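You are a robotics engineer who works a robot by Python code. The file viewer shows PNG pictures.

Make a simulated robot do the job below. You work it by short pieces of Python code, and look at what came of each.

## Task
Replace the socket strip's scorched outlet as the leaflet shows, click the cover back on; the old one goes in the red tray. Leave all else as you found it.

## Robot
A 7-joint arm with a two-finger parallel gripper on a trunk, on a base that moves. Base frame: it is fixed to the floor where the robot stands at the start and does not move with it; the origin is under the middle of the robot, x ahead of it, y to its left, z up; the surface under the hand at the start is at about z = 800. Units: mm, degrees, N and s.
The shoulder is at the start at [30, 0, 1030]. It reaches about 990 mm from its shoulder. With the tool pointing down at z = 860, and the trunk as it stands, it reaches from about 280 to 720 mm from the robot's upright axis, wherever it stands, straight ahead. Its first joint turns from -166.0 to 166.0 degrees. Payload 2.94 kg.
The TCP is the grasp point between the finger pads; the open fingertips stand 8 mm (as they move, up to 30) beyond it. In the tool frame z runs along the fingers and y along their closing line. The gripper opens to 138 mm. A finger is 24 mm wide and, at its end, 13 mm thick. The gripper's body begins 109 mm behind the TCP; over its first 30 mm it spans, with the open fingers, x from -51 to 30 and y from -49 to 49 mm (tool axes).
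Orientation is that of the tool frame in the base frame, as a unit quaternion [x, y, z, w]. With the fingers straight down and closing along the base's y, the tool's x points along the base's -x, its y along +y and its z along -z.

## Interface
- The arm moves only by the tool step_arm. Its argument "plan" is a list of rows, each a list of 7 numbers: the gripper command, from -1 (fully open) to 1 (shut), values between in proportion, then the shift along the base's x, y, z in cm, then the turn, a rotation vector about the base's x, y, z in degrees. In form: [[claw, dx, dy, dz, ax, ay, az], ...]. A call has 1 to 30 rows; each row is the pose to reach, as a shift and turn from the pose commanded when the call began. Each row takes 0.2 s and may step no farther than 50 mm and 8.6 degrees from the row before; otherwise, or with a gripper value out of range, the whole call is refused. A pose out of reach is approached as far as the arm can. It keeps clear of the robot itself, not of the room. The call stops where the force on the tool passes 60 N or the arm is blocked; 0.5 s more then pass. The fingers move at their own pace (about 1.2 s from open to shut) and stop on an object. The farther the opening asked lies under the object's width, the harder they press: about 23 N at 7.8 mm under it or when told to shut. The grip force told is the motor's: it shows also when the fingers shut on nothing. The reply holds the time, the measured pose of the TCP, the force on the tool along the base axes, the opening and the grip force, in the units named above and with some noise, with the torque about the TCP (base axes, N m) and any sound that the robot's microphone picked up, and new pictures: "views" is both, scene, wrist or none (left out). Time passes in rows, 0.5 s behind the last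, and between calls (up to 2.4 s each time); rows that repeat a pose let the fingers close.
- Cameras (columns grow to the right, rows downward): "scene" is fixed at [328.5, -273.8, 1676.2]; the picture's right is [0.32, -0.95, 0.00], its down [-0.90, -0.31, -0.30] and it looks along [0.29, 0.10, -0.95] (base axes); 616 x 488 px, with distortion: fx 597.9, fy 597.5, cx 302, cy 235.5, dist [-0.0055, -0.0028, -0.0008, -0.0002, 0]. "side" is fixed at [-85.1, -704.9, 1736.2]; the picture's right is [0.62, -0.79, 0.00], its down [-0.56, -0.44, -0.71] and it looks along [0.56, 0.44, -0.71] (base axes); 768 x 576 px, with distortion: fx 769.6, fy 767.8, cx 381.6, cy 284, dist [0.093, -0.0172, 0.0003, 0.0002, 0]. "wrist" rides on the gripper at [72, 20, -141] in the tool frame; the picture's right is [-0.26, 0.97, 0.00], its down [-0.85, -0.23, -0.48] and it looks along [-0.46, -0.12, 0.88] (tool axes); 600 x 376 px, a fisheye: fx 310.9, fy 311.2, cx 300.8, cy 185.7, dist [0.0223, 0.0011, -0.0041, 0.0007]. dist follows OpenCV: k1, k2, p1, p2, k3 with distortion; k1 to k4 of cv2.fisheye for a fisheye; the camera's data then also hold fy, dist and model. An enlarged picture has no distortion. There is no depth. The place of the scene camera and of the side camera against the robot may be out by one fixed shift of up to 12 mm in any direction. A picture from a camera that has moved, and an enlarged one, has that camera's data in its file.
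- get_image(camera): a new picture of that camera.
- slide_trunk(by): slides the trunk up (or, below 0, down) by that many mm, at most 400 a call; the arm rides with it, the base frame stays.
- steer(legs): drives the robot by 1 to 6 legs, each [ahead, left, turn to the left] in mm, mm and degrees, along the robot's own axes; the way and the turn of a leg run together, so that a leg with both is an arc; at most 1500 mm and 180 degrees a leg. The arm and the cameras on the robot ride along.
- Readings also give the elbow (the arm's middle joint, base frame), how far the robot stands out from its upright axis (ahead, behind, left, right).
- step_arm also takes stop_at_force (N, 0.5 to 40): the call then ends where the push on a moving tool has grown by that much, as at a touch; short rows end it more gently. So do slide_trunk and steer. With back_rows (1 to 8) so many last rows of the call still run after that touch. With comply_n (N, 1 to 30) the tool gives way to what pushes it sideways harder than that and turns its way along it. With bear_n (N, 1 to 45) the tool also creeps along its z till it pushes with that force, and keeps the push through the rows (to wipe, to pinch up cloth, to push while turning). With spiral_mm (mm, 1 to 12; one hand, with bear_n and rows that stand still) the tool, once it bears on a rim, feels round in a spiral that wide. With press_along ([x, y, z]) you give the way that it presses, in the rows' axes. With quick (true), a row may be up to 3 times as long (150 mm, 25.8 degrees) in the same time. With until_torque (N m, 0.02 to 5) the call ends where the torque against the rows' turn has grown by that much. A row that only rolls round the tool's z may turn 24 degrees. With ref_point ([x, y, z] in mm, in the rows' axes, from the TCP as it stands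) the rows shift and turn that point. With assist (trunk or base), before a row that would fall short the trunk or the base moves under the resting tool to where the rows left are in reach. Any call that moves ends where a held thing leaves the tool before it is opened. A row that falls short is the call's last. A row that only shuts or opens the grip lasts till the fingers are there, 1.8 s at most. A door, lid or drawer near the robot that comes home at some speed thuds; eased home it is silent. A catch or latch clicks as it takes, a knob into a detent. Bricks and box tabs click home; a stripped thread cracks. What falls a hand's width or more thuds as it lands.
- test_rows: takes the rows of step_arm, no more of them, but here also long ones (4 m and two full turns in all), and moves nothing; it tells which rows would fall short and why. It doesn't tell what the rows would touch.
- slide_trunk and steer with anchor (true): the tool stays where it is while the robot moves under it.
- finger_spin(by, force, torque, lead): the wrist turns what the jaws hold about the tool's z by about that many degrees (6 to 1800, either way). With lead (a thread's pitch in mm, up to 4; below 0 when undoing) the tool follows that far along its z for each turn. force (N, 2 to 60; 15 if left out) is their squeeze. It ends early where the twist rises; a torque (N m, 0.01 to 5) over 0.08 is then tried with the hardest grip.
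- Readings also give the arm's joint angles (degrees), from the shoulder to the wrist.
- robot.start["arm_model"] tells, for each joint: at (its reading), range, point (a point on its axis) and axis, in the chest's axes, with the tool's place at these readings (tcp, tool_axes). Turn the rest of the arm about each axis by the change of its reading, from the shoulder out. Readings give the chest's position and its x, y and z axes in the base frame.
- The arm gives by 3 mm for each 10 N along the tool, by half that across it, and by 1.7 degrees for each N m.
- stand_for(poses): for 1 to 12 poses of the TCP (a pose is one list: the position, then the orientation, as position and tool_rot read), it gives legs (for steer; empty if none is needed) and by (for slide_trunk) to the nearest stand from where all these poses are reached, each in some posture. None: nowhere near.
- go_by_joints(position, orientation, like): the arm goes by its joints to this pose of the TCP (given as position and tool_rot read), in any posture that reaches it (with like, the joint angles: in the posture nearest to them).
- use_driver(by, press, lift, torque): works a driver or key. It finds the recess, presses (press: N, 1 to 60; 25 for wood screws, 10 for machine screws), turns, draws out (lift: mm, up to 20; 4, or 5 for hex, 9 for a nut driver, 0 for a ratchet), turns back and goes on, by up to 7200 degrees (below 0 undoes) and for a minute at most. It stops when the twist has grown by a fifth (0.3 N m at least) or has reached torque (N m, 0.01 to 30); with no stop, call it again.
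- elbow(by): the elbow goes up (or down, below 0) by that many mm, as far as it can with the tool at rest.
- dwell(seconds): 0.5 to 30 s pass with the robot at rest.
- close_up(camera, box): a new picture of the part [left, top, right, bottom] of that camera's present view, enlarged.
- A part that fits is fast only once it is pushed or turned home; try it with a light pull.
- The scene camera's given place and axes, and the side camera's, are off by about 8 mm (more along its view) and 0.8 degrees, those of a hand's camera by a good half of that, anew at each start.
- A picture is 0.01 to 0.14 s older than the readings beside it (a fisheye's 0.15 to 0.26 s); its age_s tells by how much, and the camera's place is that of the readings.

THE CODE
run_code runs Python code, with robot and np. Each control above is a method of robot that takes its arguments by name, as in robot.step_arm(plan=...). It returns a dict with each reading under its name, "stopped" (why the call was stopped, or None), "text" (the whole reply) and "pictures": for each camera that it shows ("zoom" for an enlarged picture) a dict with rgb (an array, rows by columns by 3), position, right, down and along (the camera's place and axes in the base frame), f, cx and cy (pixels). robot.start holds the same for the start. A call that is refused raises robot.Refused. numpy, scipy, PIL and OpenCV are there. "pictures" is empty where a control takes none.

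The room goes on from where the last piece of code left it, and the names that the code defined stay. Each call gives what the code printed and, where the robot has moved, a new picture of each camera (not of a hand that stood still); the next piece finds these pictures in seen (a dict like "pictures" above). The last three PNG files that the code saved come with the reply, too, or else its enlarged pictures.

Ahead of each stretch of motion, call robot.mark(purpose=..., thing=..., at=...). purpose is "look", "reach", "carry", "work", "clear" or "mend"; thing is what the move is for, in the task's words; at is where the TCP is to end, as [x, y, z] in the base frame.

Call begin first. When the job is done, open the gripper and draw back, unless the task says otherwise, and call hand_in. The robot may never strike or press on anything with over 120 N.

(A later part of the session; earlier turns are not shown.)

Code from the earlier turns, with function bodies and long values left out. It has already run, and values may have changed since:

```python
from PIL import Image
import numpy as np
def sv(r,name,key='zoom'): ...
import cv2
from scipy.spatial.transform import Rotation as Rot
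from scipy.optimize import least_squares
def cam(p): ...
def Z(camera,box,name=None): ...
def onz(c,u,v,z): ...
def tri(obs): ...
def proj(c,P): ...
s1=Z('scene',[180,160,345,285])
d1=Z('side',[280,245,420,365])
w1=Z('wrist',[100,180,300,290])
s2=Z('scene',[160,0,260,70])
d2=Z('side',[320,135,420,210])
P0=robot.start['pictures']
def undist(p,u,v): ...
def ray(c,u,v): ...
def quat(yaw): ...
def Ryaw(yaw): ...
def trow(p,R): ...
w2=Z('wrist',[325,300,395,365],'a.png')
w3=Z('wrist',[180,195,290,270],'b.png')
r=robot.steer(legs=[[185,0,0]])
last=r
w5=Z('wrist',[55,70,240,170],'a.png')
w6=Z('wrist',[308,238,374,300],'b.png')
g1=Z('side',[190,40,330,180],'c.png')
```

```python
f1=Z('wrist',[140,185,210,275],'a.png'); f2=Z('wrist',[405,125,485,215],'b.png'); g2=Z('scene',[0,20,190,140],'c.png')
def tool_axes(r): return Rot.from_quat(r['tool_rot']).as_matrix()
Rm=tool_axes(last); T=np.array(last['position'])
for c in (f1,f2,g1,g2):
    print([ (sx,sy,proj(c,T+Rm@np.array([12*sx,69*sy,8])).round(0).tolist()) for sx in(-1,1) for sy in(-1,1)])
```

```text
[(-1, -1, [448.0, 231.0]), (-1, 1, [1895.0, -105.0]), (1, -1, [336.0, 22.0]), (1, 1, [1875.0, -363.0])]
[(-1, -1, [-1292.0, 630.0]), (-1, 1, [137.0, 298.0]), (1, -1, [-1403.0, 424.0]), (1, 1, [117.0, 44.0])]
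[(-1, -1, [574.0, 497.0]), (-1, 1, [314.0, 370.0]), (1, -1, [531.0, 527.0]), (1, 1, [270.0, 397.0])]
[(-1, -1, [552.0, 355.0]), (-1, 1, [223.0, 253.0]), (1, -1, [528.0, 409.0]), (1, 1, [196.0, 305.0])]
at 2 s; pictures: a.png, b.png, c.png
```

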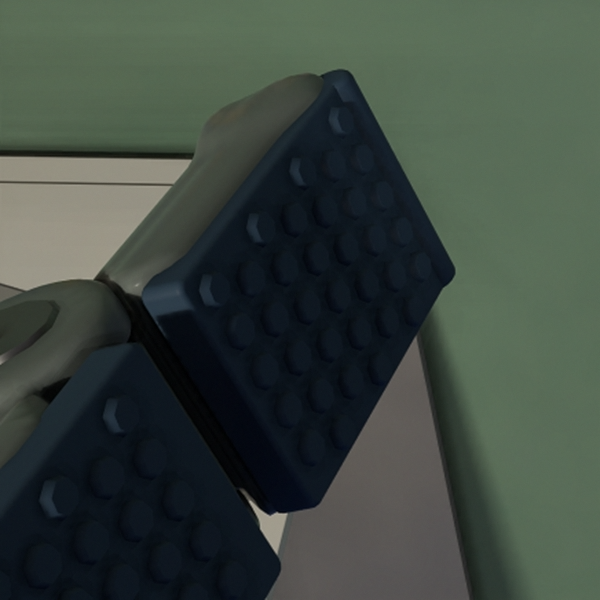

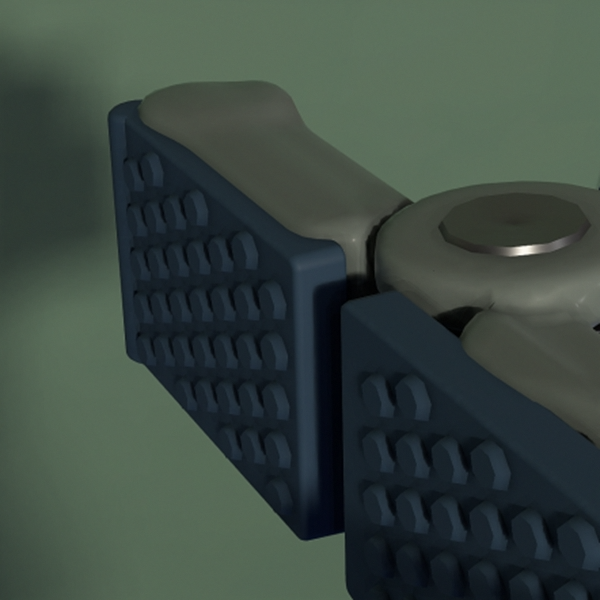

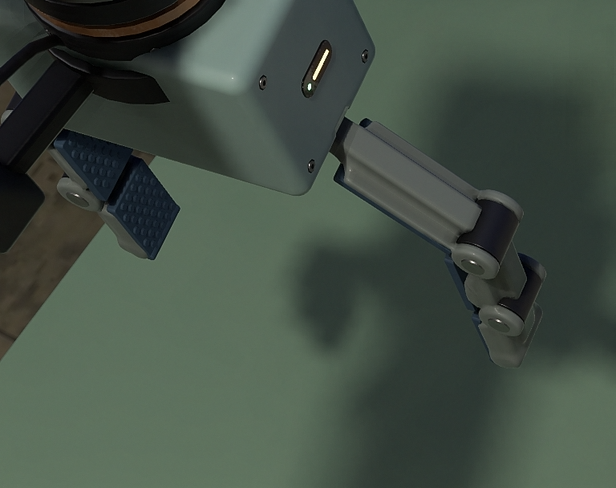

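```python
MOUNT_t=np.array([72,20,-141.])
def camR(c): 
    M=np.stack([c['right'],c['down'],c['along']],1); return Rot.from_matrix(M).as_matrix()
# nominal mount rotation from start data
Rt0=Rot.from_quat([0,1,0,0]).as_matrix()
Mn=np.array([[-0.26,0.97,0],[-0.85,-0.23,-0.48],[-0.46,-0.12,0.88]]).T
print(Rt0.T@camR(w1), Rot.from_quat(last['tool_rot']).as_matrix().T@camR(w5),sep='\n')
a=np.arctan2(20,72); print(np.degrees(a), np.degrees(np.arctan2(0.1259,0.4591)),np.degrees(np.arccos(0.8794)))
for c,r_ in ((w1,robot.start),(w5,last)):
    print(Rot.from_quat(r_['tool_rot']).as_matrix().T@(c['position']-np.array(r_['position'])))
print(last['position'],last['tool_rot'])
```

```text
[[-0.26 -0.85 -0.46]
 [ 0.96 -0.23 -0.13]
 [ 0.   -0.48  0.88]]
[[-0.26 -0.85 -0.46]
 [ 0.97 -0.23 -0.12]
 [ 0.   -0.47  0.88]]
15.524110996754258 15.33534414241189 28.429929722082782
[  69.22   19.6  -139.54]
[  71.78   20.94 -139.44]
[609.3, 65.9, 1028.0] [-0.001, 1.0, 0.0, 0.001]
at 2 s; pictures: none, as the robot has not moved
```

```python
az=np.radians(15);tl=np.radians(28.33)
rr=np.array([-np.sin(az),np.cos(az),0]);aa=np.array([-np.sin(tl)*np.cos(az),-np.sin(tl)*np.sin(az),np.cos(tl)]);MR=np.stack([rr,np.cross(aa,rr),aa],1)
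def tool_from_cam(c):
    Rt=camR(c)@MR.T; return np.array(c['position'])-Rt@MOUNT_t,Rt
def blob(p,u,v,rad,dark=True):
    im=np.asarray(p['rgb']).astype(float).mean(2); u=int(round(u));v=int(round(v))
    s=im[v-rad:v+rad+1,u-rad:u+rad+1]; c=np.median(im[v-2:v+3,u-2:u+3]); bg=np.percentile(s,70 if dark else 30)
    m=((s<(c+bg)/2) if dark else (s>(c+bg)/2)).astype('uint8'); n,l=cv2.connectedComponents(m); yy,xx=np.nonzero(l==l[rad,rad])
    return (u-rad+xx.mean(),v-rad+yy.mean())
OBS=[] # (kind, poseid, cam, name, u, v, sigma_px)
def add(kind,pid,c,d,s=1.2):
    for k,uv in d.items(): OBS.append((kind,pid,cam(c),k,uv[0],uv[1],s))
add('scene',None,s1,dict(cFL=(108,55),cNL=(31,177),cNR=(484,417),cFR=(557,286),scR=(538,384),oB=(303,208),o1=(266,234),o2=(300,252),red=(189,149),u1=(418,274),u2=(399,307)))
add('side',None,d1,dict(cFL=(250,41),cNL=(117,117),cNR=(505,459),cFR=(642,359),scR=(590,498),oB=(392,218),o1=(341,228),o2=(370,252),red=(294,136),u1=(490,304),u2=(455,328)))
add('wrist',0,w1,dict(cFL=(495,336),cNL=(479,246),cNR=(90,272),red=(396,315)),1.5)
add('wrist',0,w3,dict(cFL=(437,421),cNL=(405,238),red=(238,379),scL=(469,243)),1.5)
add('wrist',1,w5,dict(cFL=(518,376),cNL=(486,248),cNR=(48,285),cFR=(112,407),red=(403,345),scL=(543,294),oB=(294,353),o1=(297,318),o2=(266,320),u1=(186,358),u2=(172,326)))
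add('scene',None,s2,dict(nB=blob(s2,240,133,25),n1=blob(s2,299,104,18),n2=blob(s2,301,152,18)),0.7)
add('side',None,d2,dict(nB=blob(d2,332,208,25),n1=blob(d2,401,201,18),n2=blob(d2,385,235,18)),0.7)
add('wrist',0,w2,dict(nB=blob(w2,316,345,25),n1=blob(w2,278,385,18),n2=blob(w2,245,355,18)),0.7)
add('wrist',1,w6,dict(nB=blob(w6,342,340,30),n1=blob(w6,298,398,20),n2=blob(w6,255,355,20)),0.7)
add('scene',None,s2,dict(nc1=(205,80),nc2=(341,70),nc3=(348,185),nc4=(211,195)),2)
add('side',None,d2,dict(nc1=(319,165),nc2=(456,187),nc3=(419,267),nc4=(280,246)),2)
add('wrist',1,w6,dict(nc1=(429,371),nc2=(281,451),nc3=(176,346),nc4=(327,263)),2)
# tool-frame points: name -> (nominal, sigma)
TP={'Fpp':([12,69,8],1.0),'Fmp':([-12,69,8],1.0),'Fpm':([12,-69,8],1.0),'Fmm':([-12,-69,8],1.0)}
TOBS=[('wrist',1,cam(f1),'Fpm',352,70,5),('wrist',1,cam(f1),'Fmm',457,276,5),('wrist',1,cam(f2),'Fpp',108,112,5),('wrist',1,cam(f2),'Fmp',127,360,5),
('side',1,cam(g1),'Fpp',245,373,3),('side',1,cam(g1),'Fmp',290,346,3),('scene',1,cam(g2),'Fpp',154,260,3),('scene',1,cam(g2),'Fmp',180,208,3)]
POSE={0:cam(w1),1:cam(w5)}
EXTRA=[]
def corr(c,kind,pid,X):
    R=camR(c);t=np.array(c['position'])
    if kind=='wrist':
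        if pid is not None and ('p',pid) in X:
            e=X[('p',pid)];T_,_=tool_from_cam(c);dR=Rot.from_rotvec(np.radians(e[3:])).as_matrix();t=T_+dR@(t-T_)+e[:3];R=dR@R
        e=X['wrist'];t=t+R@e[:3];R=R@Rot.from_rotvec(np.radians(e[3:])).as_matrix()
    else:
        e=X[kind];t=t+e[:3];R=R@Rot.from_rotvec(np.radians(e[3:])).as_matrix()
    o=dict(c);o.update(position=t,right=R[:,0],down=R[:,1],along=R[:,2]);return o
def toolpose(pid,X):
    T_,Rt=tool_from_cam(POSE[pid]);e=X[('p',pid)];return T_+e[:3],Rot.from_rotvec(np.radians(e[3:])).as_matrix()@Rt
def solve(X0=None):
    names=sorted({o[3] for o in OBS}); X={'wrist':np.zeros(6),'scene':np.zeros(6),'side':np.zeros(6)}
    for p in POSE: X[('p',p)]=np.zeros(6)
    for n in names:
        ob=[(o[2],o[4],o[5]) for o in OBS if o[3]==n]; X[n]=tri(ob)[0] if len(ob)>1 else onz(*ob[0],830)
    for n in TP: X[n]=np.array(TP[n][0],float)
    if X0:
        for k in X:
            if k in X0: X[k]=X0[k].copy()
    keys=list(X);sz=np.cumsum([0]+[len(X[k]) for k in keys])
    un=lambda x:{k:x[sz[i]:sz[i+1]] for i,k in enumerate(keys)}
    def res(x):
        X=un(x);r=[];cache={}
        def cc(c,kind,pid):
            key=(kind,pid,c['f'],c['cx'],c['cy'])
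            if key not in cache: cache[key]=corr(c,kind,pid,X)
            return cache[key]
        for kind,pid,c,n,u,v,s in OBS: r+=list((proj(cc(c,kind,pid),X[n])-[u,v])/s)
        for kind,pid,c,n,u,v,s in TOBS:
            T_,Rt=toolpose(pid,X); r+=list((proj(cc(c,kind,pid),T_+Rt@X[n])-[u,v])/s)
        r+=list(X['wrist']/[3,3,3,.4,.4,.4])
        for k in('scene','side'): r+=list(X[k]/[9,9,10,.6,.6,.6])
        for p in POSE: r+=list(X[('p',p)]/[.7,.7,.7,.12,.12,.12])
        for n in TP: r+=list((X[n]-TP[n][0])/TP[n][1])
        for f in EXTRA: r+=list(np.atleast_1d(f(X)))
        return np.array(r)
    s=least_squares(res,np.concatenate([X[k] for k in keys]),loss='soft_l1',f_scale=2)
    X=un(s.x);r=res(s.x);al=OBS+TOBS
    bad=[(al[i][0],al[i][1],al[i][3],r[2*i:2*i+2].round(1).tolist()) for i in range(len(al)) if np.abs(r[2*i:2*i+2]).max()>2.5]
    cov=np.linalg.pinv(s.jac.T@s.jac);sd=un(np.sqrt(np.diag(cov)))
    print('cost',round(s.cost,1),'n',len(r),'bad',bad)
    return X,sd
EXTRA.append(lambda X:(np.array([X[k][2] for k in('cFL','cNL','cNR','cFR')])-np.mean([X[k][2] for k in('cFL','cNL','cNR','cFR')]))/0.3)
X,sd=solve()
for k in X: print(k,X[k],sd[k])
```

```text
cost 20.7 n 192 bad [('side', None, 'cNR', [0.1, -4.2])]
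wrist [ 0.91 -4.49 -0.5   0.44 -0.19 -0.35] [0.88 0.91 1.18 0.24 0.2  0.2 ]
scene [ -0.27 -10.83  -3.95  -1.14   0.1    0.59] [3.66 4.07 3.81 0.26 0.3  0.23]
side [-0.92  0.32 -6.93 -0.12  0.46 -0.26] [4.73 5.16 6.33 0.23 0.23 0.24]
('p', 0) [-0.23  0.03  0.1   0.03  0.03  0.07] [0.64 0.62 0.64 0.11 0.1  0.09]
('p', 1) [ 0.24  0.02 -0.05 -0.05 -0.01 -0.04] [0.65 0.62 0.64 0.11 0.1  0.09]
cFL [611.42 -44.09 842.59] [1.52 1.13 1.95]
cFR [ 575.37 -243.65  842.74] [1.88 1.81 1.99]
cNL [553.44 -33.42 842.53] [1.34 1.08 1.93]
cNR [ 516.83 -233.33  842.3 ] [1.75 1.77 1.98]
n1 [877.22  58.4  835.81] [2.75 1.62 2.77]
n2 [863.43  52.46 835.83] [2.64 1.57 2.72]
nB [864.01  70.   835.84] [2.67 1.59 2.74]
nc1 [877.39  85.23 834.8 ] [2.89 1.7  2.94]
nc2 [891.94  52.09 834.61] [2.92 1.69 2.91]
nc3 [858.35  37.66 835.11] [2.67 1.58 2.77]
nc4 [844.21  70.86 835.03] [2.62 1.57 2.78]
o1 [ 559.22 -129.98  845.01] [1.55 1.36 1.95]
o2 [ 556.57 -144.74  844.84] [1.58 1.41 1.96]
oB [ 573.61 -140.25  844.94] [1.6  1.41 1.98]
red [582.99 -89.14 844.9 ] [1.49 1.23 1.94]
scL [583.57 -30.53 803.58] [1.67 1.29 2.51]
scR [ 545.01 -246.76  804.39] [2.01 1.91 2.54]
u1 [ 562.5  -191.07  845.25] [1.7  1.59 2.01]
u2 [ 547.6  -188.36  844.67] [1.67 1.57 2.  ]
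Fpp [12.04 68.73  7.86] [0.7  0.74 0.88]
Fmp [-11.93  68.72   7.84] [0.73 0.73 0.86]
Fpm [ 11.73 -68.67   8.08] [0.71 0.8  0.9 ]
Fmm [-12.2  -68.87   7.96] [0.74 0.78 0.88]
at 2 s; pictures: none, as the robot has not moved
```

```python
def C(c,kind,pid=None): return corr(cam(c),kind,pid,X)
def zon(c,P,u,v):
    f=lambda z:proj(c,[P[0],P[1],z[0]])-[u,v]
    s=least_squares(f,[P[2]]);return round(s.x[0],1),s.fun.round(1)
D1=C(d1,'side');W3=C(w3,'wrist',0)
print(zon(D1,X['cNR'],505,487),zon(D1,X['cNL'],120,152),zon(D1,X['cFR'],640,395),zon(W3,X['cNL'],410,202))
print(tri([(D1,141,213),(W3,415,157)]))
Z('side',[360,305,415,365],'a.png');Z('side',[285,250,345,310],'b.png');Z('wrist',[170,72,235,140],'c.png');
```

```text
(np.float64(826.1), array([-0.1, -0. ])) (np.float64(826.0), array([-0.5,  0.1])) (np.float64(826.0), array([0.3, 0. ])) (np.float64(826.2), array([3.1, 0.8]))
(array([556.43, -38.36, 796.66]), [0.2, 0.2])
at 2 s; pictures: a.png, b.png, c.png
```

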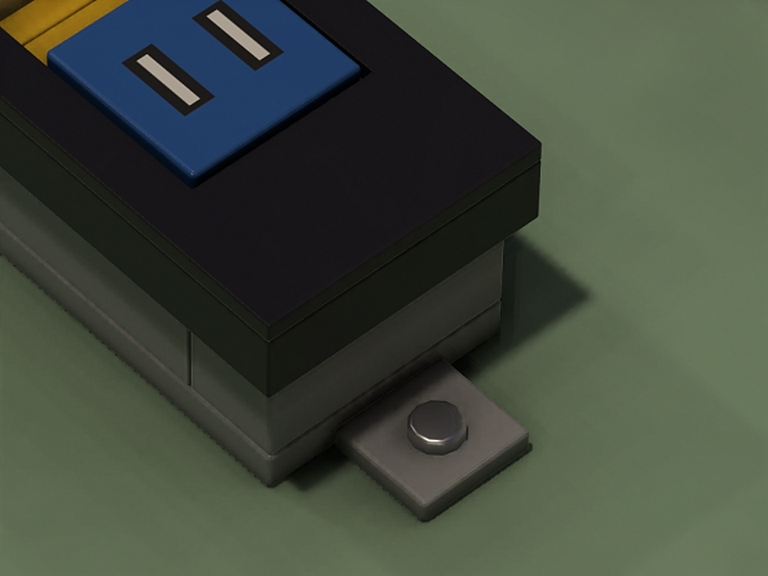

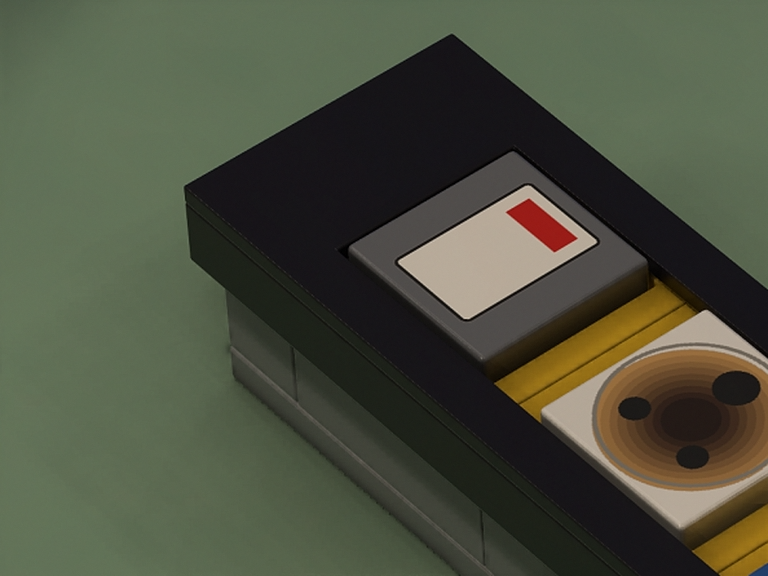

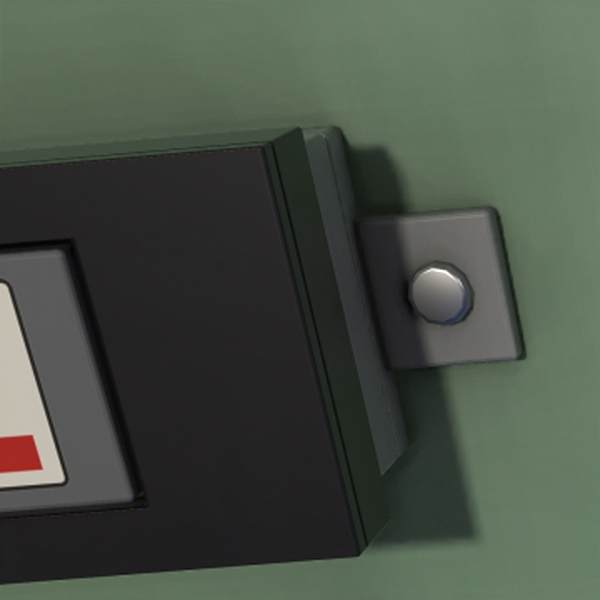

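```python
from scipy.spatial.transform import Slerp
from scipy.interpolate import PchipInterpolator
CMD={'p':np.array([609.3,66.3,1027.3]),'R':Ryaw(90.1),'g':-1.0}
LOG=[]
def gcmd(gap): return float(np.clip(1-gap/69,-1,1))
def send(rows,**kw):
    # rows: (g,p,R) absolute
    global last
    plan=[[float(g),*[float(x) for x in (np.array(p)-CMD['p'])/10],*[float(x) for x in (R*CMD['R'].inv()).as_rotvec(degrees=True)]] for g,p,R in rows]
    r=robot.step_arm(plan=plan,**kw); last=r
    if r['stopped'] is None and not any(k in kw for k in('bear_n','comply_n')):
        CMD.update(p=np.array(rows[-1][1],float),R=rows[-1][2])
    else:
        CMD.update(p=np.array(r['position'],float),R=Rot.from_quat(r['tool_rot']))
    CMD['g']=rows[-1][0]; LOG.append((dict(CMD),{k:v for k,v in r.items() if k!='pictures'}))
    return r
def path(pts,yaw=None,gap=None,g=None,v=38,w=7.5,R=None,n=None,gspan=(0,1),rspan=(0,1),hold=0):
    P=np.array([CMD['p']]+[np.array(p,float) for p in pts]); d=np.r_[0,np.cumsum(np.linalg.norm(np.diff(P,axis=0),axis=1)+1e-6)]
    f=PchipInterpolator(d/d[-1],P); R1=R if R is not None else (CMD['R'] if yaw is None else Ryaw(yaw))
    rv=(R1*CMD['R'].inv()).as_rotvec(); g1=CMD['g'] if (gap is None and g is None) else (g if g is not None else gcmd(gap))
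    def build(N):
        t=np.arange(1,N+1)/N; a=0.2
        s=np.where(t<a,t*t/(2*a),np.where(t>1-a,1-a-(1-t)**2/(2*a),t-a/2))/(1-a)
        k=lambda s,sp:np.clip((s-sp[0])/(sp[1]-sp[0]),0,1)
        return [(CMD['g']+(g1-CMD['g'])*k(x,gspan),f(x),Rot.from_rotvec(rv*k(x,rspan))*CMD['R']) for x in s]
    N=n or 1
    while True:
        rows=build(N); pp=np.array([CMD['p']]+[x[1] for x in rows]); RR=[CMD['R']]+[x[2] for x in rows]
        if np.linalg.norm(np.diff(pp,axis=0),axis=1).max()<=v and max(np.degrees((RR[i+1]*RR[i].inv()).magnitude()) for i in range(N))<=w: break
        N+=1
    return rows+[rows[-1]]*hold
def yaw_of(R): 
    M=R.as_matrix() if isinstance(R,Rot) else R; return np.degrees(np.arctan2(M[1,1],M[0,1]))
def show(r):
    print({k:r.get(k) for k in('stopped','position','tool_rot','force','ft_torque','finger_gap','grasp_force')}, 'yaw %.2f'%yaw_of(Rot.from_quat(r['tool_rot'])),'| cmd',CMD['p'],'%.2f'%yaw_of(CMD['R']))
    ex=[l for l in r['text'].split('\n') if not any(l.startswith(k) for k in('time_s','position','tool_rot','force:','ft_torque','finger_gap','grasp_force','joint','elbow','trunk','robot x','stands','chest'))]
    if ex: print(ex)
def camtool(c):
    T_,Rt=tool_from_cam(c); return T_,round(yaw_of(Rt),2),np.degrees(Rt[:2,2])
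print(camtool(w5))
robot.mark(purpose='reach',thing='socket strip cover',at=[564,-139,900])
rows=path([[575,-100,965],[564.3,-138.6,900]],yaw=-10.3,gap=84)
print(len(rows))
r=send(rows,views='wrist'); show(r); print(r['joint angles'],r['chest position']); print(camtool(r['pictures']['wrist']))
```

```text
(array([ 609.26,   66.52, 1026.36]), np.float64(89.97), array([ 0.03, -0.06]))
17
{'stopped': None, 'position': [564.7, -138.0, 900.4], 'tool_rot': [0.768, 0.641, 0.0, -0.001], 'force': [0.1, -0.1, 0.4], 'ft_torque': [-0.03, -0.02, 0.01], 'finger_gap': 84.3, 'grasp_force': 0.1} yaw -10.30 | cmd [ 564.3 -138.6  900. ] -10.30
[8.5, 9.8, -14.0, 122.0, 3.1, 48.5, 76.0] [183.5, 0.7, 1029.8]
(array([ 564.33, -136.22,  900.05]), np.float64(-10.44), array([-0.14, -0.14]))
at 6 s; pictures: scene, wrist, side
```

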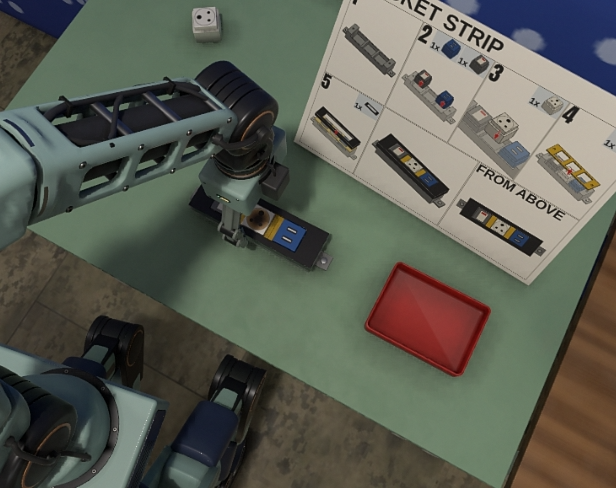

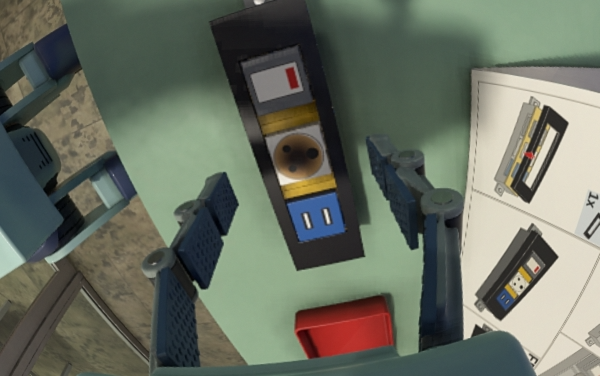

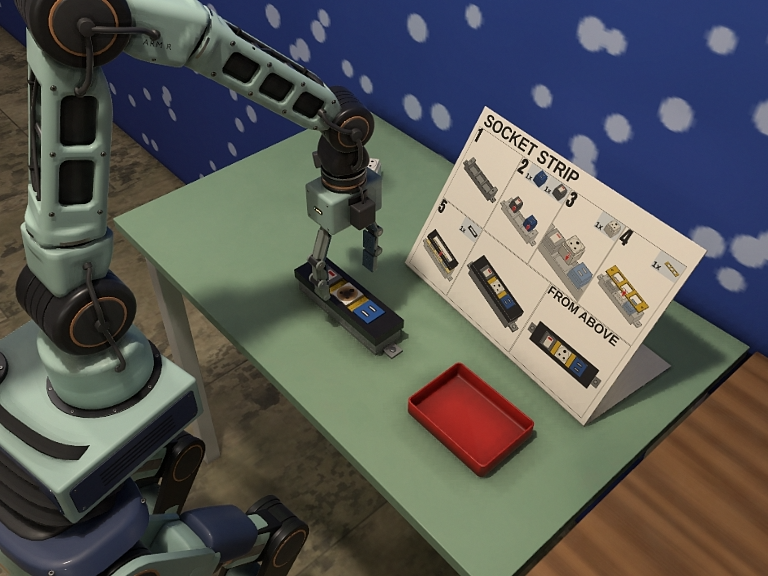

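```python
h1=Z('wrist',[195,0,345,140],'a.png'); h2=Z('wrist',[245,120,405,280],'b.png'); h3=Z('side',[290,215,400,310],'c.png')
print(camtool(h1),camtool(h2))
POSE[2]=cam(h1);X[('p',2)]=np.zeros(6)
for c in (h1,h2):
    cc=C(c,'wrist',2); print({k:proj(cc,X[k]).round(0).tolist() for k in('cFL','cNL','cFR','cNR','red','oB','o1','o2','u1','u2','scL')})
```

```text
(array([ 564.33, -136.22,  900.05]), np.float64(-10.44), array([-0.14, -0.14])) (array([ 564.33, -136.22,  900.05]), np.float64(-10.44), array([-0.14, -0.14]))
{'cFL': [445.0, 5.0], 'cNL': [85.0, 120.0], 'cFR': [659.0, 1004.0], 'cNR': [418.0, 1051.0], 'red': [405.0, 373.0], 'oB': [476.0, 643.0], 'o1': [386.0, 628.0], 'o2': [407.0, 696.0], 'u1': [524.0, 861.0], 'u2': [457.0, 874.0], 'scL': [275.0, 34.0]}
{'cFL': [224.0, -527.0], 'cNL': [-147.0, -408.0], 'cFR': [444.0, 501.0], 'cNR': [196.0, 549.0], 'red': [183.0, -148.0], 'oB': [255.0, 130.0], 'o1': [163.0, 114.0], 'o2': [185.0, 184.0], 'u1': [305.0, 354.0], 'u2': [236.0, 368.0], 'scL': [49.0, -497.0]}
at 6 s; pictures: a.png, b.png, c.png
```

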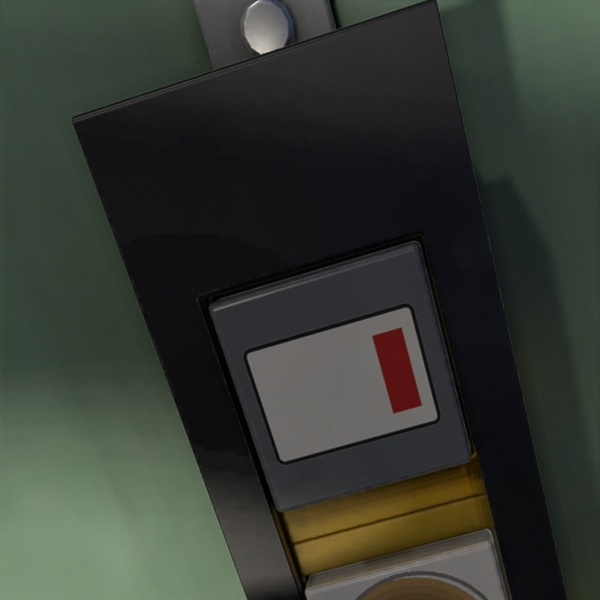

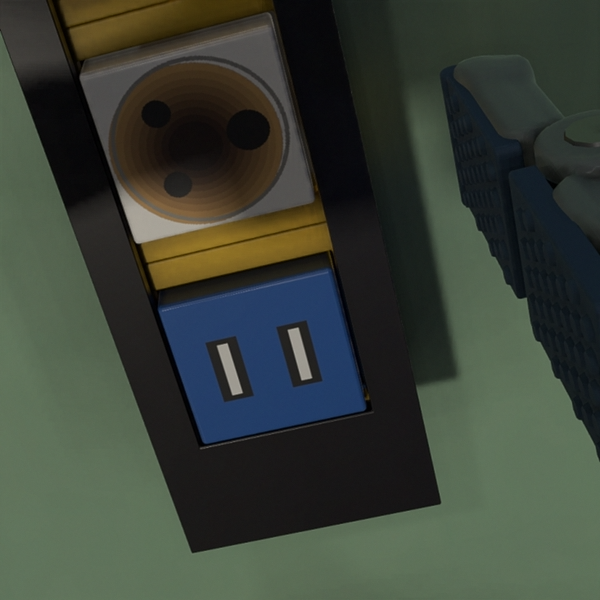

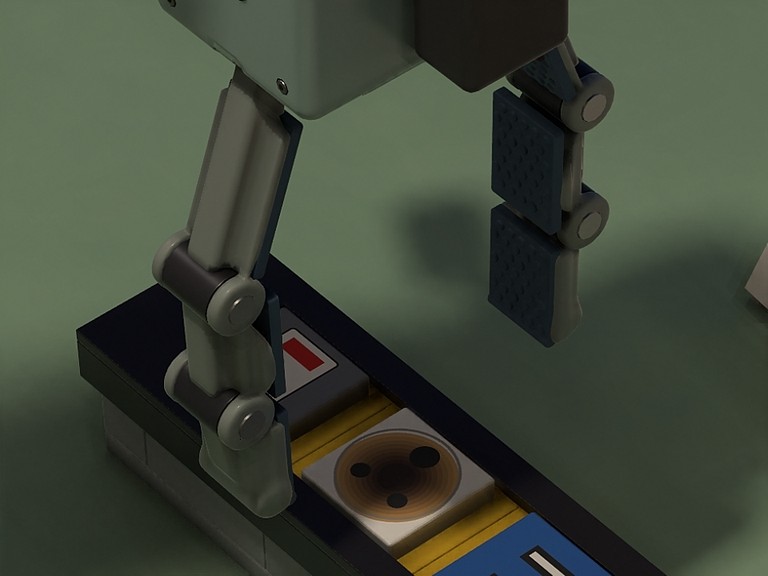

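```python
f3=Z('wrist',[185,160,255,240],'a.png'); f4=Z('wrist',[355,125,425,205],'b.png'); h4=Z('scene',[200,190,280,260],'c.png')
T_,Rt=toolpose(2,X)
for c,k in ((f3,'wrist'),(f4,'wrist'),(h3,'side'),(h4,'scene')):
    cc=C(c,k,2 if k=='wrist' else None)
    print([ (sx,sy,proj(cc,T_+Rt@np.array([12*sx,42.1*sy,24])).round(0).tolist()) for sx in(-1,1) for sy in(-1,1)])
```

```text
[(-1, -1, [454.0, 342.0]), (-1, 1, [1423.0, 121.0]), (1, -1, [353.0, 100.0]), (1, 1, [1376.0, -150.0])]
[(-1, -1, [-804.0, 605.0]), (-1, 1, [157.0, 387.0]), (1, -1, [-904.0, 365.0]), (1, 1, [111.0, 118.0])]
[(-1, -1, [291.0, 487.0]), (-1, 1, [540.0, 336.0]), (1, -1, [232.0, 437.0]), (1, 1, [481.0, 289.0])]
[(-1, -1, [359.0, 351.0]), (-1, 1, [566.0, 3.0]), (1, -1, [255.0, 296.0]), (1, 1, [464.0, -49.0])]
at 6 s; pictures: a.png, b.png, c.png
```

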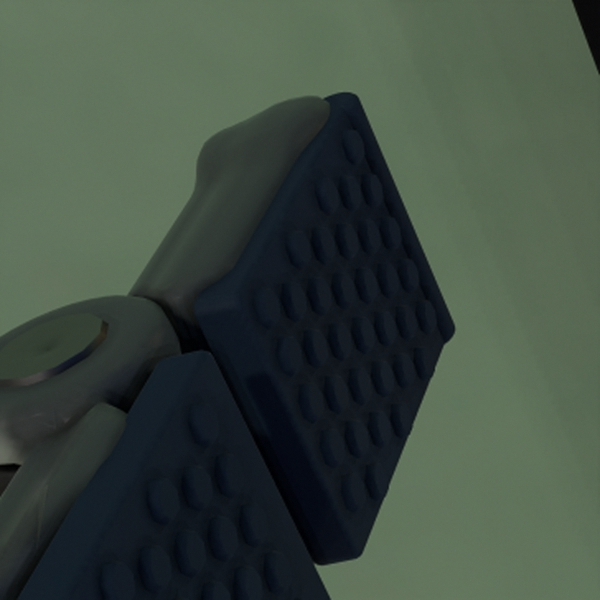

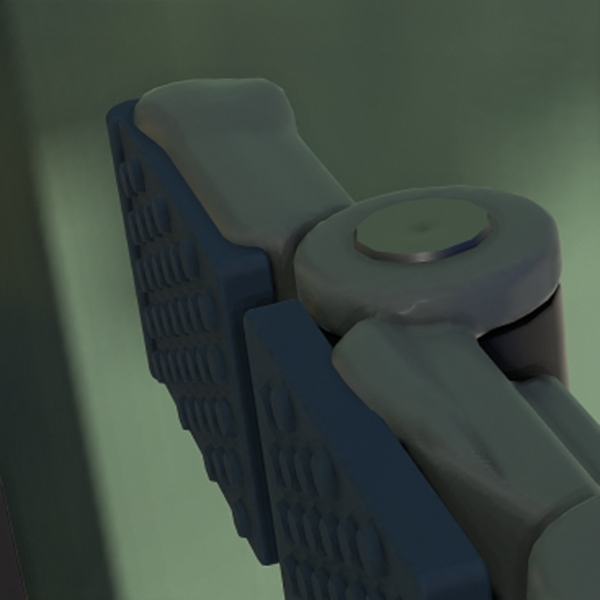

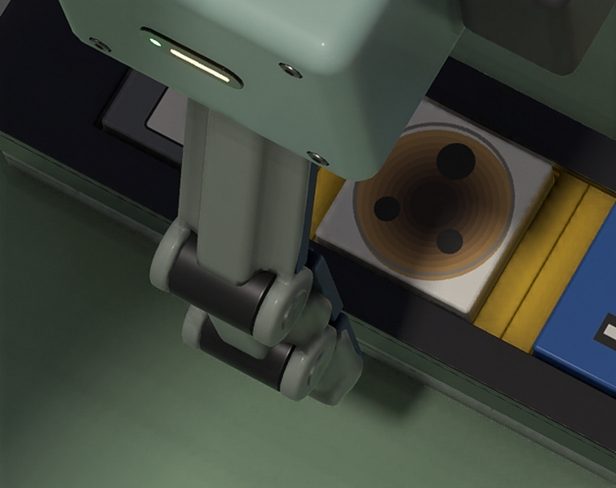

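```python
add('wrist',2,h1,dict(cFL=(437,1),cNL=(73,122),red=(397,370),scL=(267,27)),1.5)
add('wrist',2,h2,dict(cFR=(441,503),cNR=(192,552),oB=(248,129),o1=(156,113),o2=(177,184),u1=(299,353),u2=(229,369)),1.2)
TP.update({'Gpp':([12,42.1,24],np.array([.7,.7,4])),'Gmp':([-12,42.1,24],np.array([.7,.7,4])),'Gpm':([12,-42.1,24],np.array([.7,.7,4])),'Gmm':([-12,-42.1,24],np.array([.7,.7,4]))})
TOBS+=[('wrist',2,cam(f3),'Gpm',358,94,5),('wrist',2,cam(f3),'Gmm',456,336,5),('wrist',2,cam(f4),'Gpp',106,112,5),('wrist',2,cam(f4),'Gmp',152,376,5),
('side',2,cam(h3),'Gpp',488,298,3),('side',2,cam(h3),'Gmp',549,346,3)]
EXTRA.append(lambda X:(np.array([X[k][2] for k in('Gpp','Gmp','Gpm','Gmm')])-np.mean([X[k][2] for k in('Gpp','Gmp','Gpm','Gmm')]))/0.3)
READ={0:np.array(robot.start['position']),1:np.array([609.3,65.9,1028.0]),2:np.array([564.7,-138.0,900.4])}
EXTRA.append(lambda X:np.concatenate([(toolpose(p,X)[0]-READ[p])/0.6 for p in READ]))
X,sd=solve(X)
for k in X: print(k,X[k],sd[k])
print(toolpose(2,X)[0],yaw_of(toolpose(2,X)[1]))
cc=np.mean([X[k] for k in('cFL','cNL','cFR','cNR')],0); dl=X['cFL']+X['cNL']-X['cFR']-X['cNR']; print(cc,np.degrees(np.arctan2(dl[1],dl[0]))-90,np.linalg.norm(dl)/2,np.linalg.norm(X['cFL']+X['cFR']-X['cNL']-X['cNR'])/2)
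```

```text
cost 35.9 n 257 bad [('side', None, 'cNR', [0.4, -4.4])]
wrist [ 1.25 -4.71 -1.09  0.36 -0.28 -0.29] [0.58 0.66 0.83 0.16 0.14 0.15]
scene [ -1.52 -11.37  -3.19  -1.08   0.07   0.61] [3.11 3.81 3.   0.2  0.28 0.16]
side [-2.79  0.88 -8.16 -0.    0.51 -0.3 ] [3.81 3.98 5.32 0.19 0.21 0.16]
('p', 0) [-1.01  0.41  1.02  0.   -0.01  0.07] [0.57 0.45 0.5  0.1  0.09 0.08]
('p', 1) [-0.13 -0.15  0.98 -0.02 -0.   -0.02] [0.4  0.43 0.48 0.1  0.1  0.08]
('p', 2) [ 0.16 -1.19  0.12  0.03  0.02 -0.03] [0.43 0.51 0.43 0.11 0.12 0.09]
cFL [610.83 -44.27 844.37] [0.52 0.55 1.14]
cFR [ 574.6  -243.65  844.65] [0.7  0.87 1.15]
cNL [552.52 -33.76 844.4 ] [0.49 0.5  1.11]
cNR [ 516.06 -233.4   844.21] [0.68 0.84 1.15]
n1 [875.93  58.   838.46] [1.59 1.07 1.85]
n2 [862.18  52.09 838.44] [1.5  1.03 1.8 ]
nB [862.76  69.6  838.45] [1.55 1.05 1.83]
nc1 [876.08  84.77 837.49] [1.81 1.15 2.06]
nc2 [890.61  51.69 837.29] [1.78 1.15 2.01]
nc3 [857.13  37.32 837.68] [1.57 1.06 1.9 ]
nc4 [843.02  70.47 837.6 ] [1.59 1.05 1.93]
o1 [ 558.55 -129.89  846.59] [0.51 0.6  1.15]
o2 [ 555.75 -144.69  846.62] [0.53 0.63 1.14]
oB [ 572.86 -140.15  846.61] [0.53 0.63 1.16]
red [582.35 -89.1  846.56] [0.5  0.55 1.15]
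scL [583.15 -30.31 805.38] [0.55 0.57 1.33]
scR [ 544.24 -246.65  806.27] [0.98 1.   1.77]
u1 [ 561.75 -190.84  846.74] [0.59 0.73 1.16]
u2 [ 546.73 -188.3   846.49] [0.59 0.72 1.15]
Fpp [12.07 68.99  7.78] [0.61 0.56 0.86]
Fmp [-11.92  68.94   7.71] [0.67 0.57 0.85]
Fpm [ 11.83 -68.81   8.04] [0.6  0.69 0.88]
Fmm [-12.17 -69.02   7.88] [0.67 0.68 0.86]
Gpp [11.91 42.19 25.55] [0.44 0.42 0.98]
Gmp [-12.06  42.25  25.61] [0.47 0.44 0.98]
Gpm [ 11.9  -42.12  25.53] [0.45 0.45 0.99]
Gmm [-12.18 -42.32  25.51] [0.48 0.46 0.99]
[ 564.49 -137.41  900.16] -10.473696168851339
[ 563.5  -138.77  844.41] -10.324604461680138 202.7921706075005 59.34022066818637
at 6 s; pictures: none, as the robot has not moved
```

```python
YAW=-10.3
G_cov=np.array([563.4,-139.3,859.0])
robot.mark(purpose='reach',thing='socket strip cover',at=G_cov.tolist())
rows=path([G_cov],gap=72,v=14)
rows+=[(1.0,G_cov,CMD['R'])]*2
r=send(rows,views='wrist'); show(r); print(camtool(r['pictures']['wrist']))
k1=Z('side',[290,235,400,335],'a.png'); k2=Z('wrist',[170,20,430,300],'b.png')
```

```text
{'stopped': None, 'position': [564.7, -140.6, 859.7], 'tool_rot': [0.768, 0.641, -0.001, -0.002], 'force': [-0.2, 0.0, 0.2], 'ft_torque': [-0.01, -0.03, 0.04], 'finger_gap': 59.5, 'grasp_force': 22.8} yaw -10.30 | cmd [ 563.4 -139.3  859. ] -10.30
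['mean force: [-0.15, 0.01, 0.4]']
(array([ 563.95, -138.71,  859.86]), np.float64(-10.54), array([-0.29,  0.01]))
at 8 s; pictures: scene, wrist, side, a.png, b.png
```

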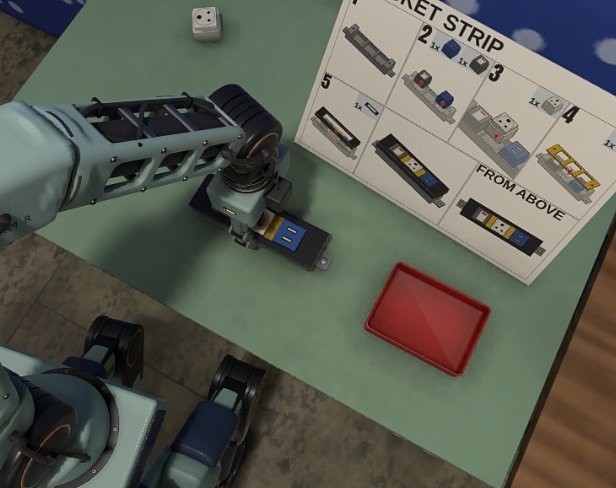

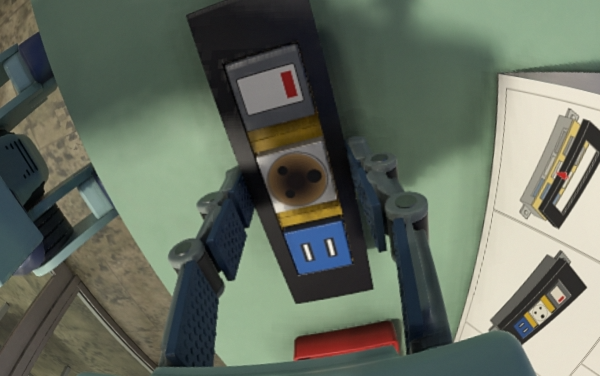

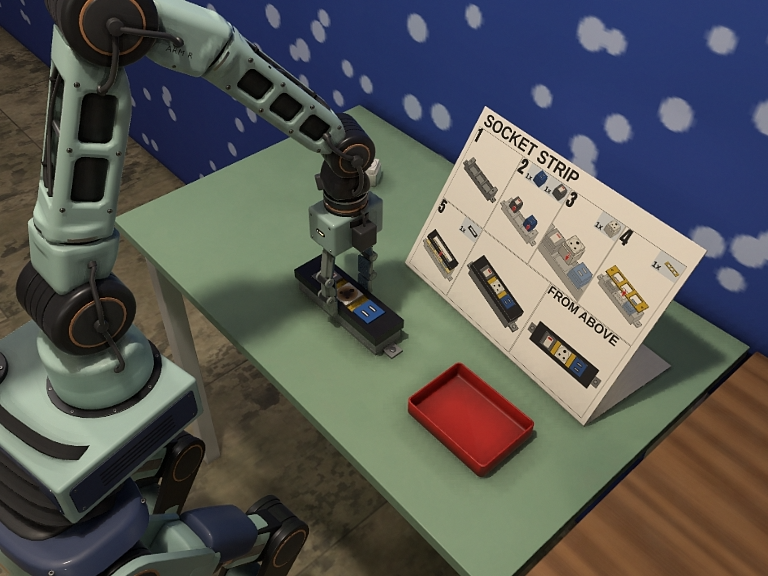

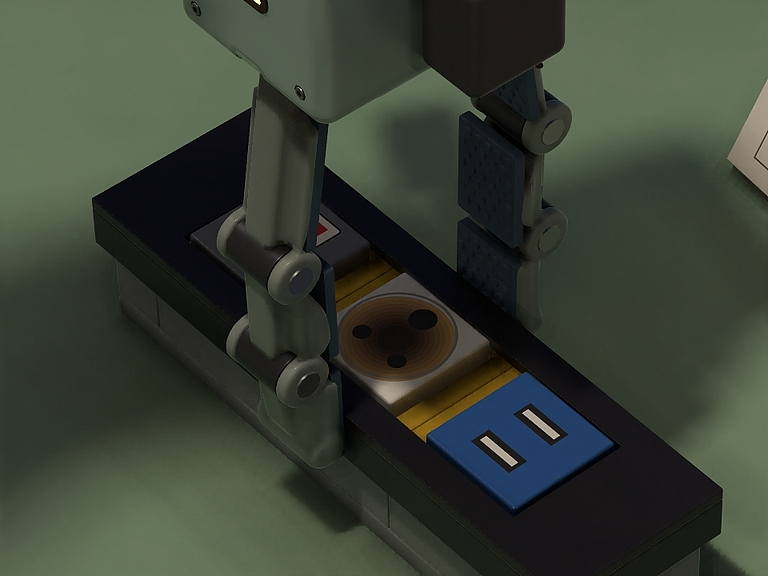

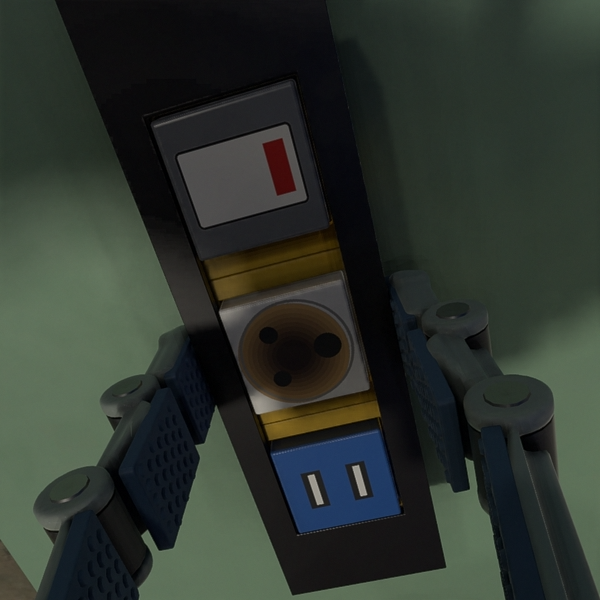

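```python
BX_top=[170,0,330,130];BX_bot=[260,190,400,320];BX_mid=[235,120,365,240]
ref_cov={'top':Z('wrist',BX_top),'bot':Z('wrist',BX_bot),'mid':Z('wrist',BX_mid),'full':r['pictures']['wrist']}
for k in('top','bot','mid'): Image.fromarray(np.asarray(ref_cov[k]['rgb']).astype('uint8')).save('/tmp/refcov_%s.png'%k)
robot.mark(purpose='work',thing='socket strip cover',at=(G_cov+[0,0,14]).tolist())
rows=[(1.0,G_cov+[0,0,z],CMD['R']) for z in (1,3,5,7,9,11,14)]
r=send(rows,views='wrist'); show(r)
Z('side',[280,235,420,365],'a.png');
```

```text
{'stopped': None, 'position': [563.6, -138.2, 874.4], 'tool_rot': [0.768, 0.641, -0.001, -0.002], 'force': [-0.1, -0.2, -0.3], 'ft_torque': [0.01, 0.02, -0.03], 'finger_gap': 59.5, 'grasp_force': 22.2} yaw -10.30 | cmd [ 563.4 -139.3  873. ] -10.30
['heard: pop']
at 10 s; pictures: scene, wrist, side, refcov_bot.png, refcov_mid.png, a.png
```

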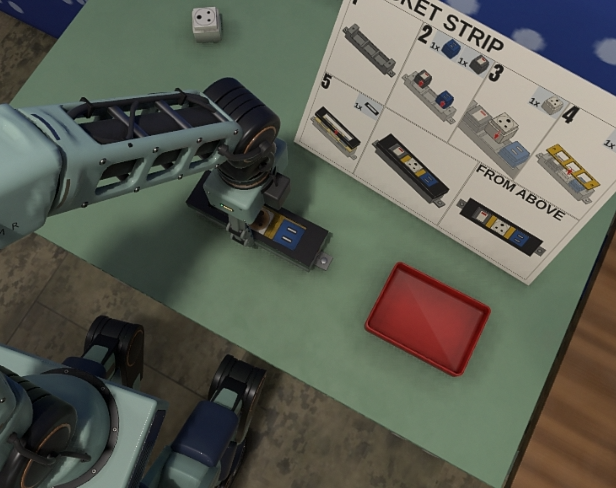

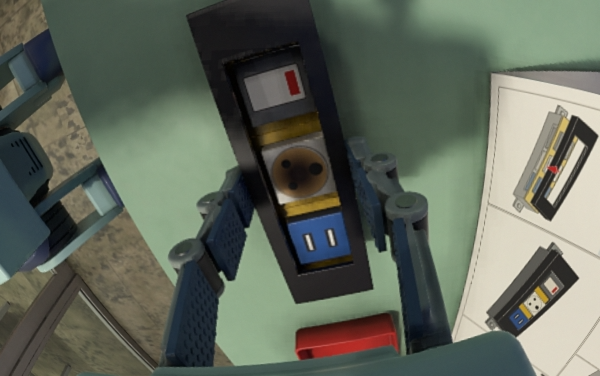

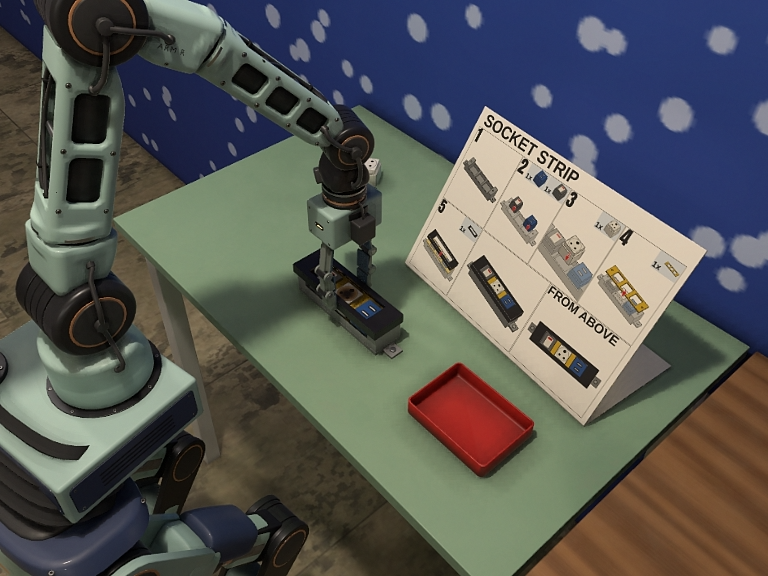

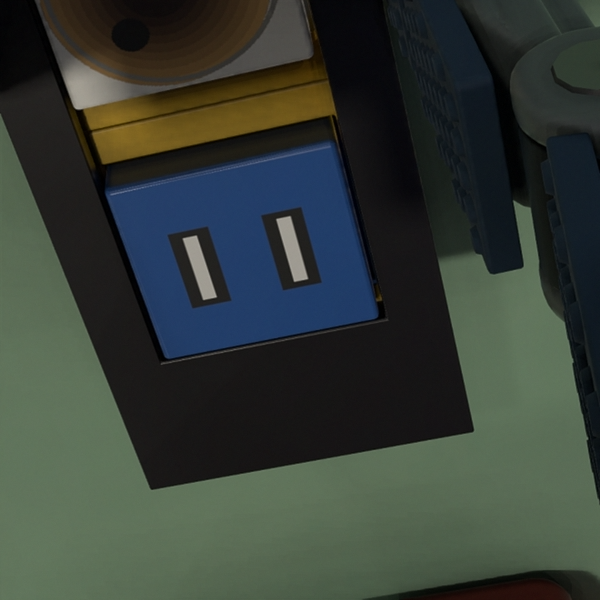

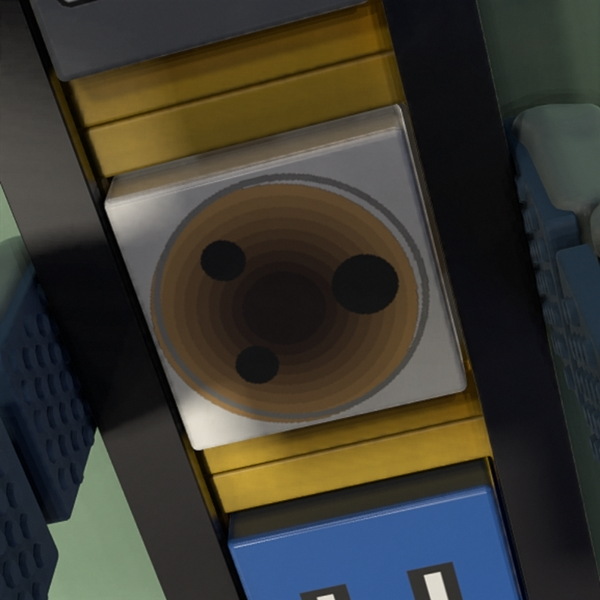

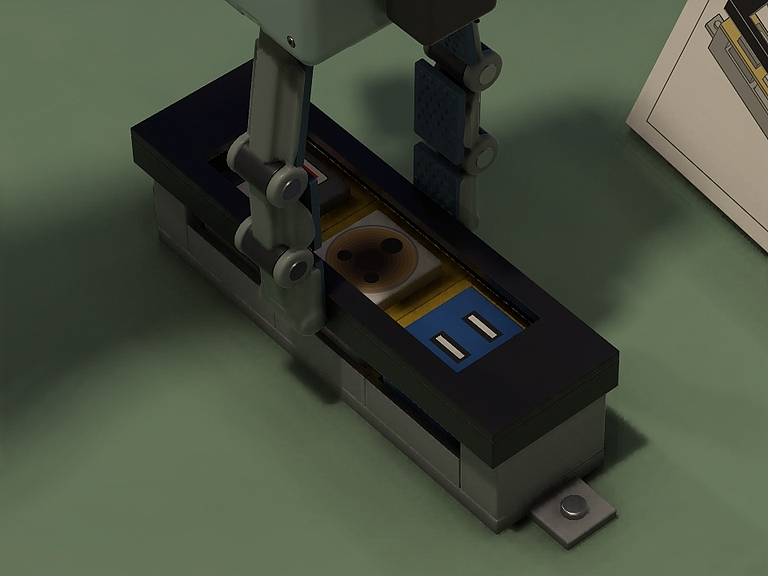

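```python
P_cov=np.array([548,115,830.0])
robot.mark(purpose='carry',thing='socket strip cover',at=P_cov.tolist())
rows=path([G_cov+[0,0,38],[560,-80,908],[550,80,890],P_cov+[0,0,25],P_cov+[0,0,5]],v=32)
rows+=[(1.0,P_cov+[0,0,z],CMD['R']) for z in (2.5,1,0)]
r=send(rows,views='wrist'); show(r)
Z('side',[280,235,420,365],'a.png');Z('scene',[180,160,345,285],'b.png');Z('side',[190,140,330,260],'c.png');
```

```text
{'stopped': None, 'position': [548.8, 116.0, 832.3], 'tool_rot': [0.768, 0.641, -0.001, -0.002], 'force': [-0.5, 0.2, 2.3], 'ft_torque': [-0.13, -0.04, -0.05], 'finger_gap': 59.5, 'grasp_force': 22.6} yaw -10.30 | cmd [548. 115. 830.] -10.30
at 13 s; pictures: scene, wrist, side, a.png, b.png, c.png
```

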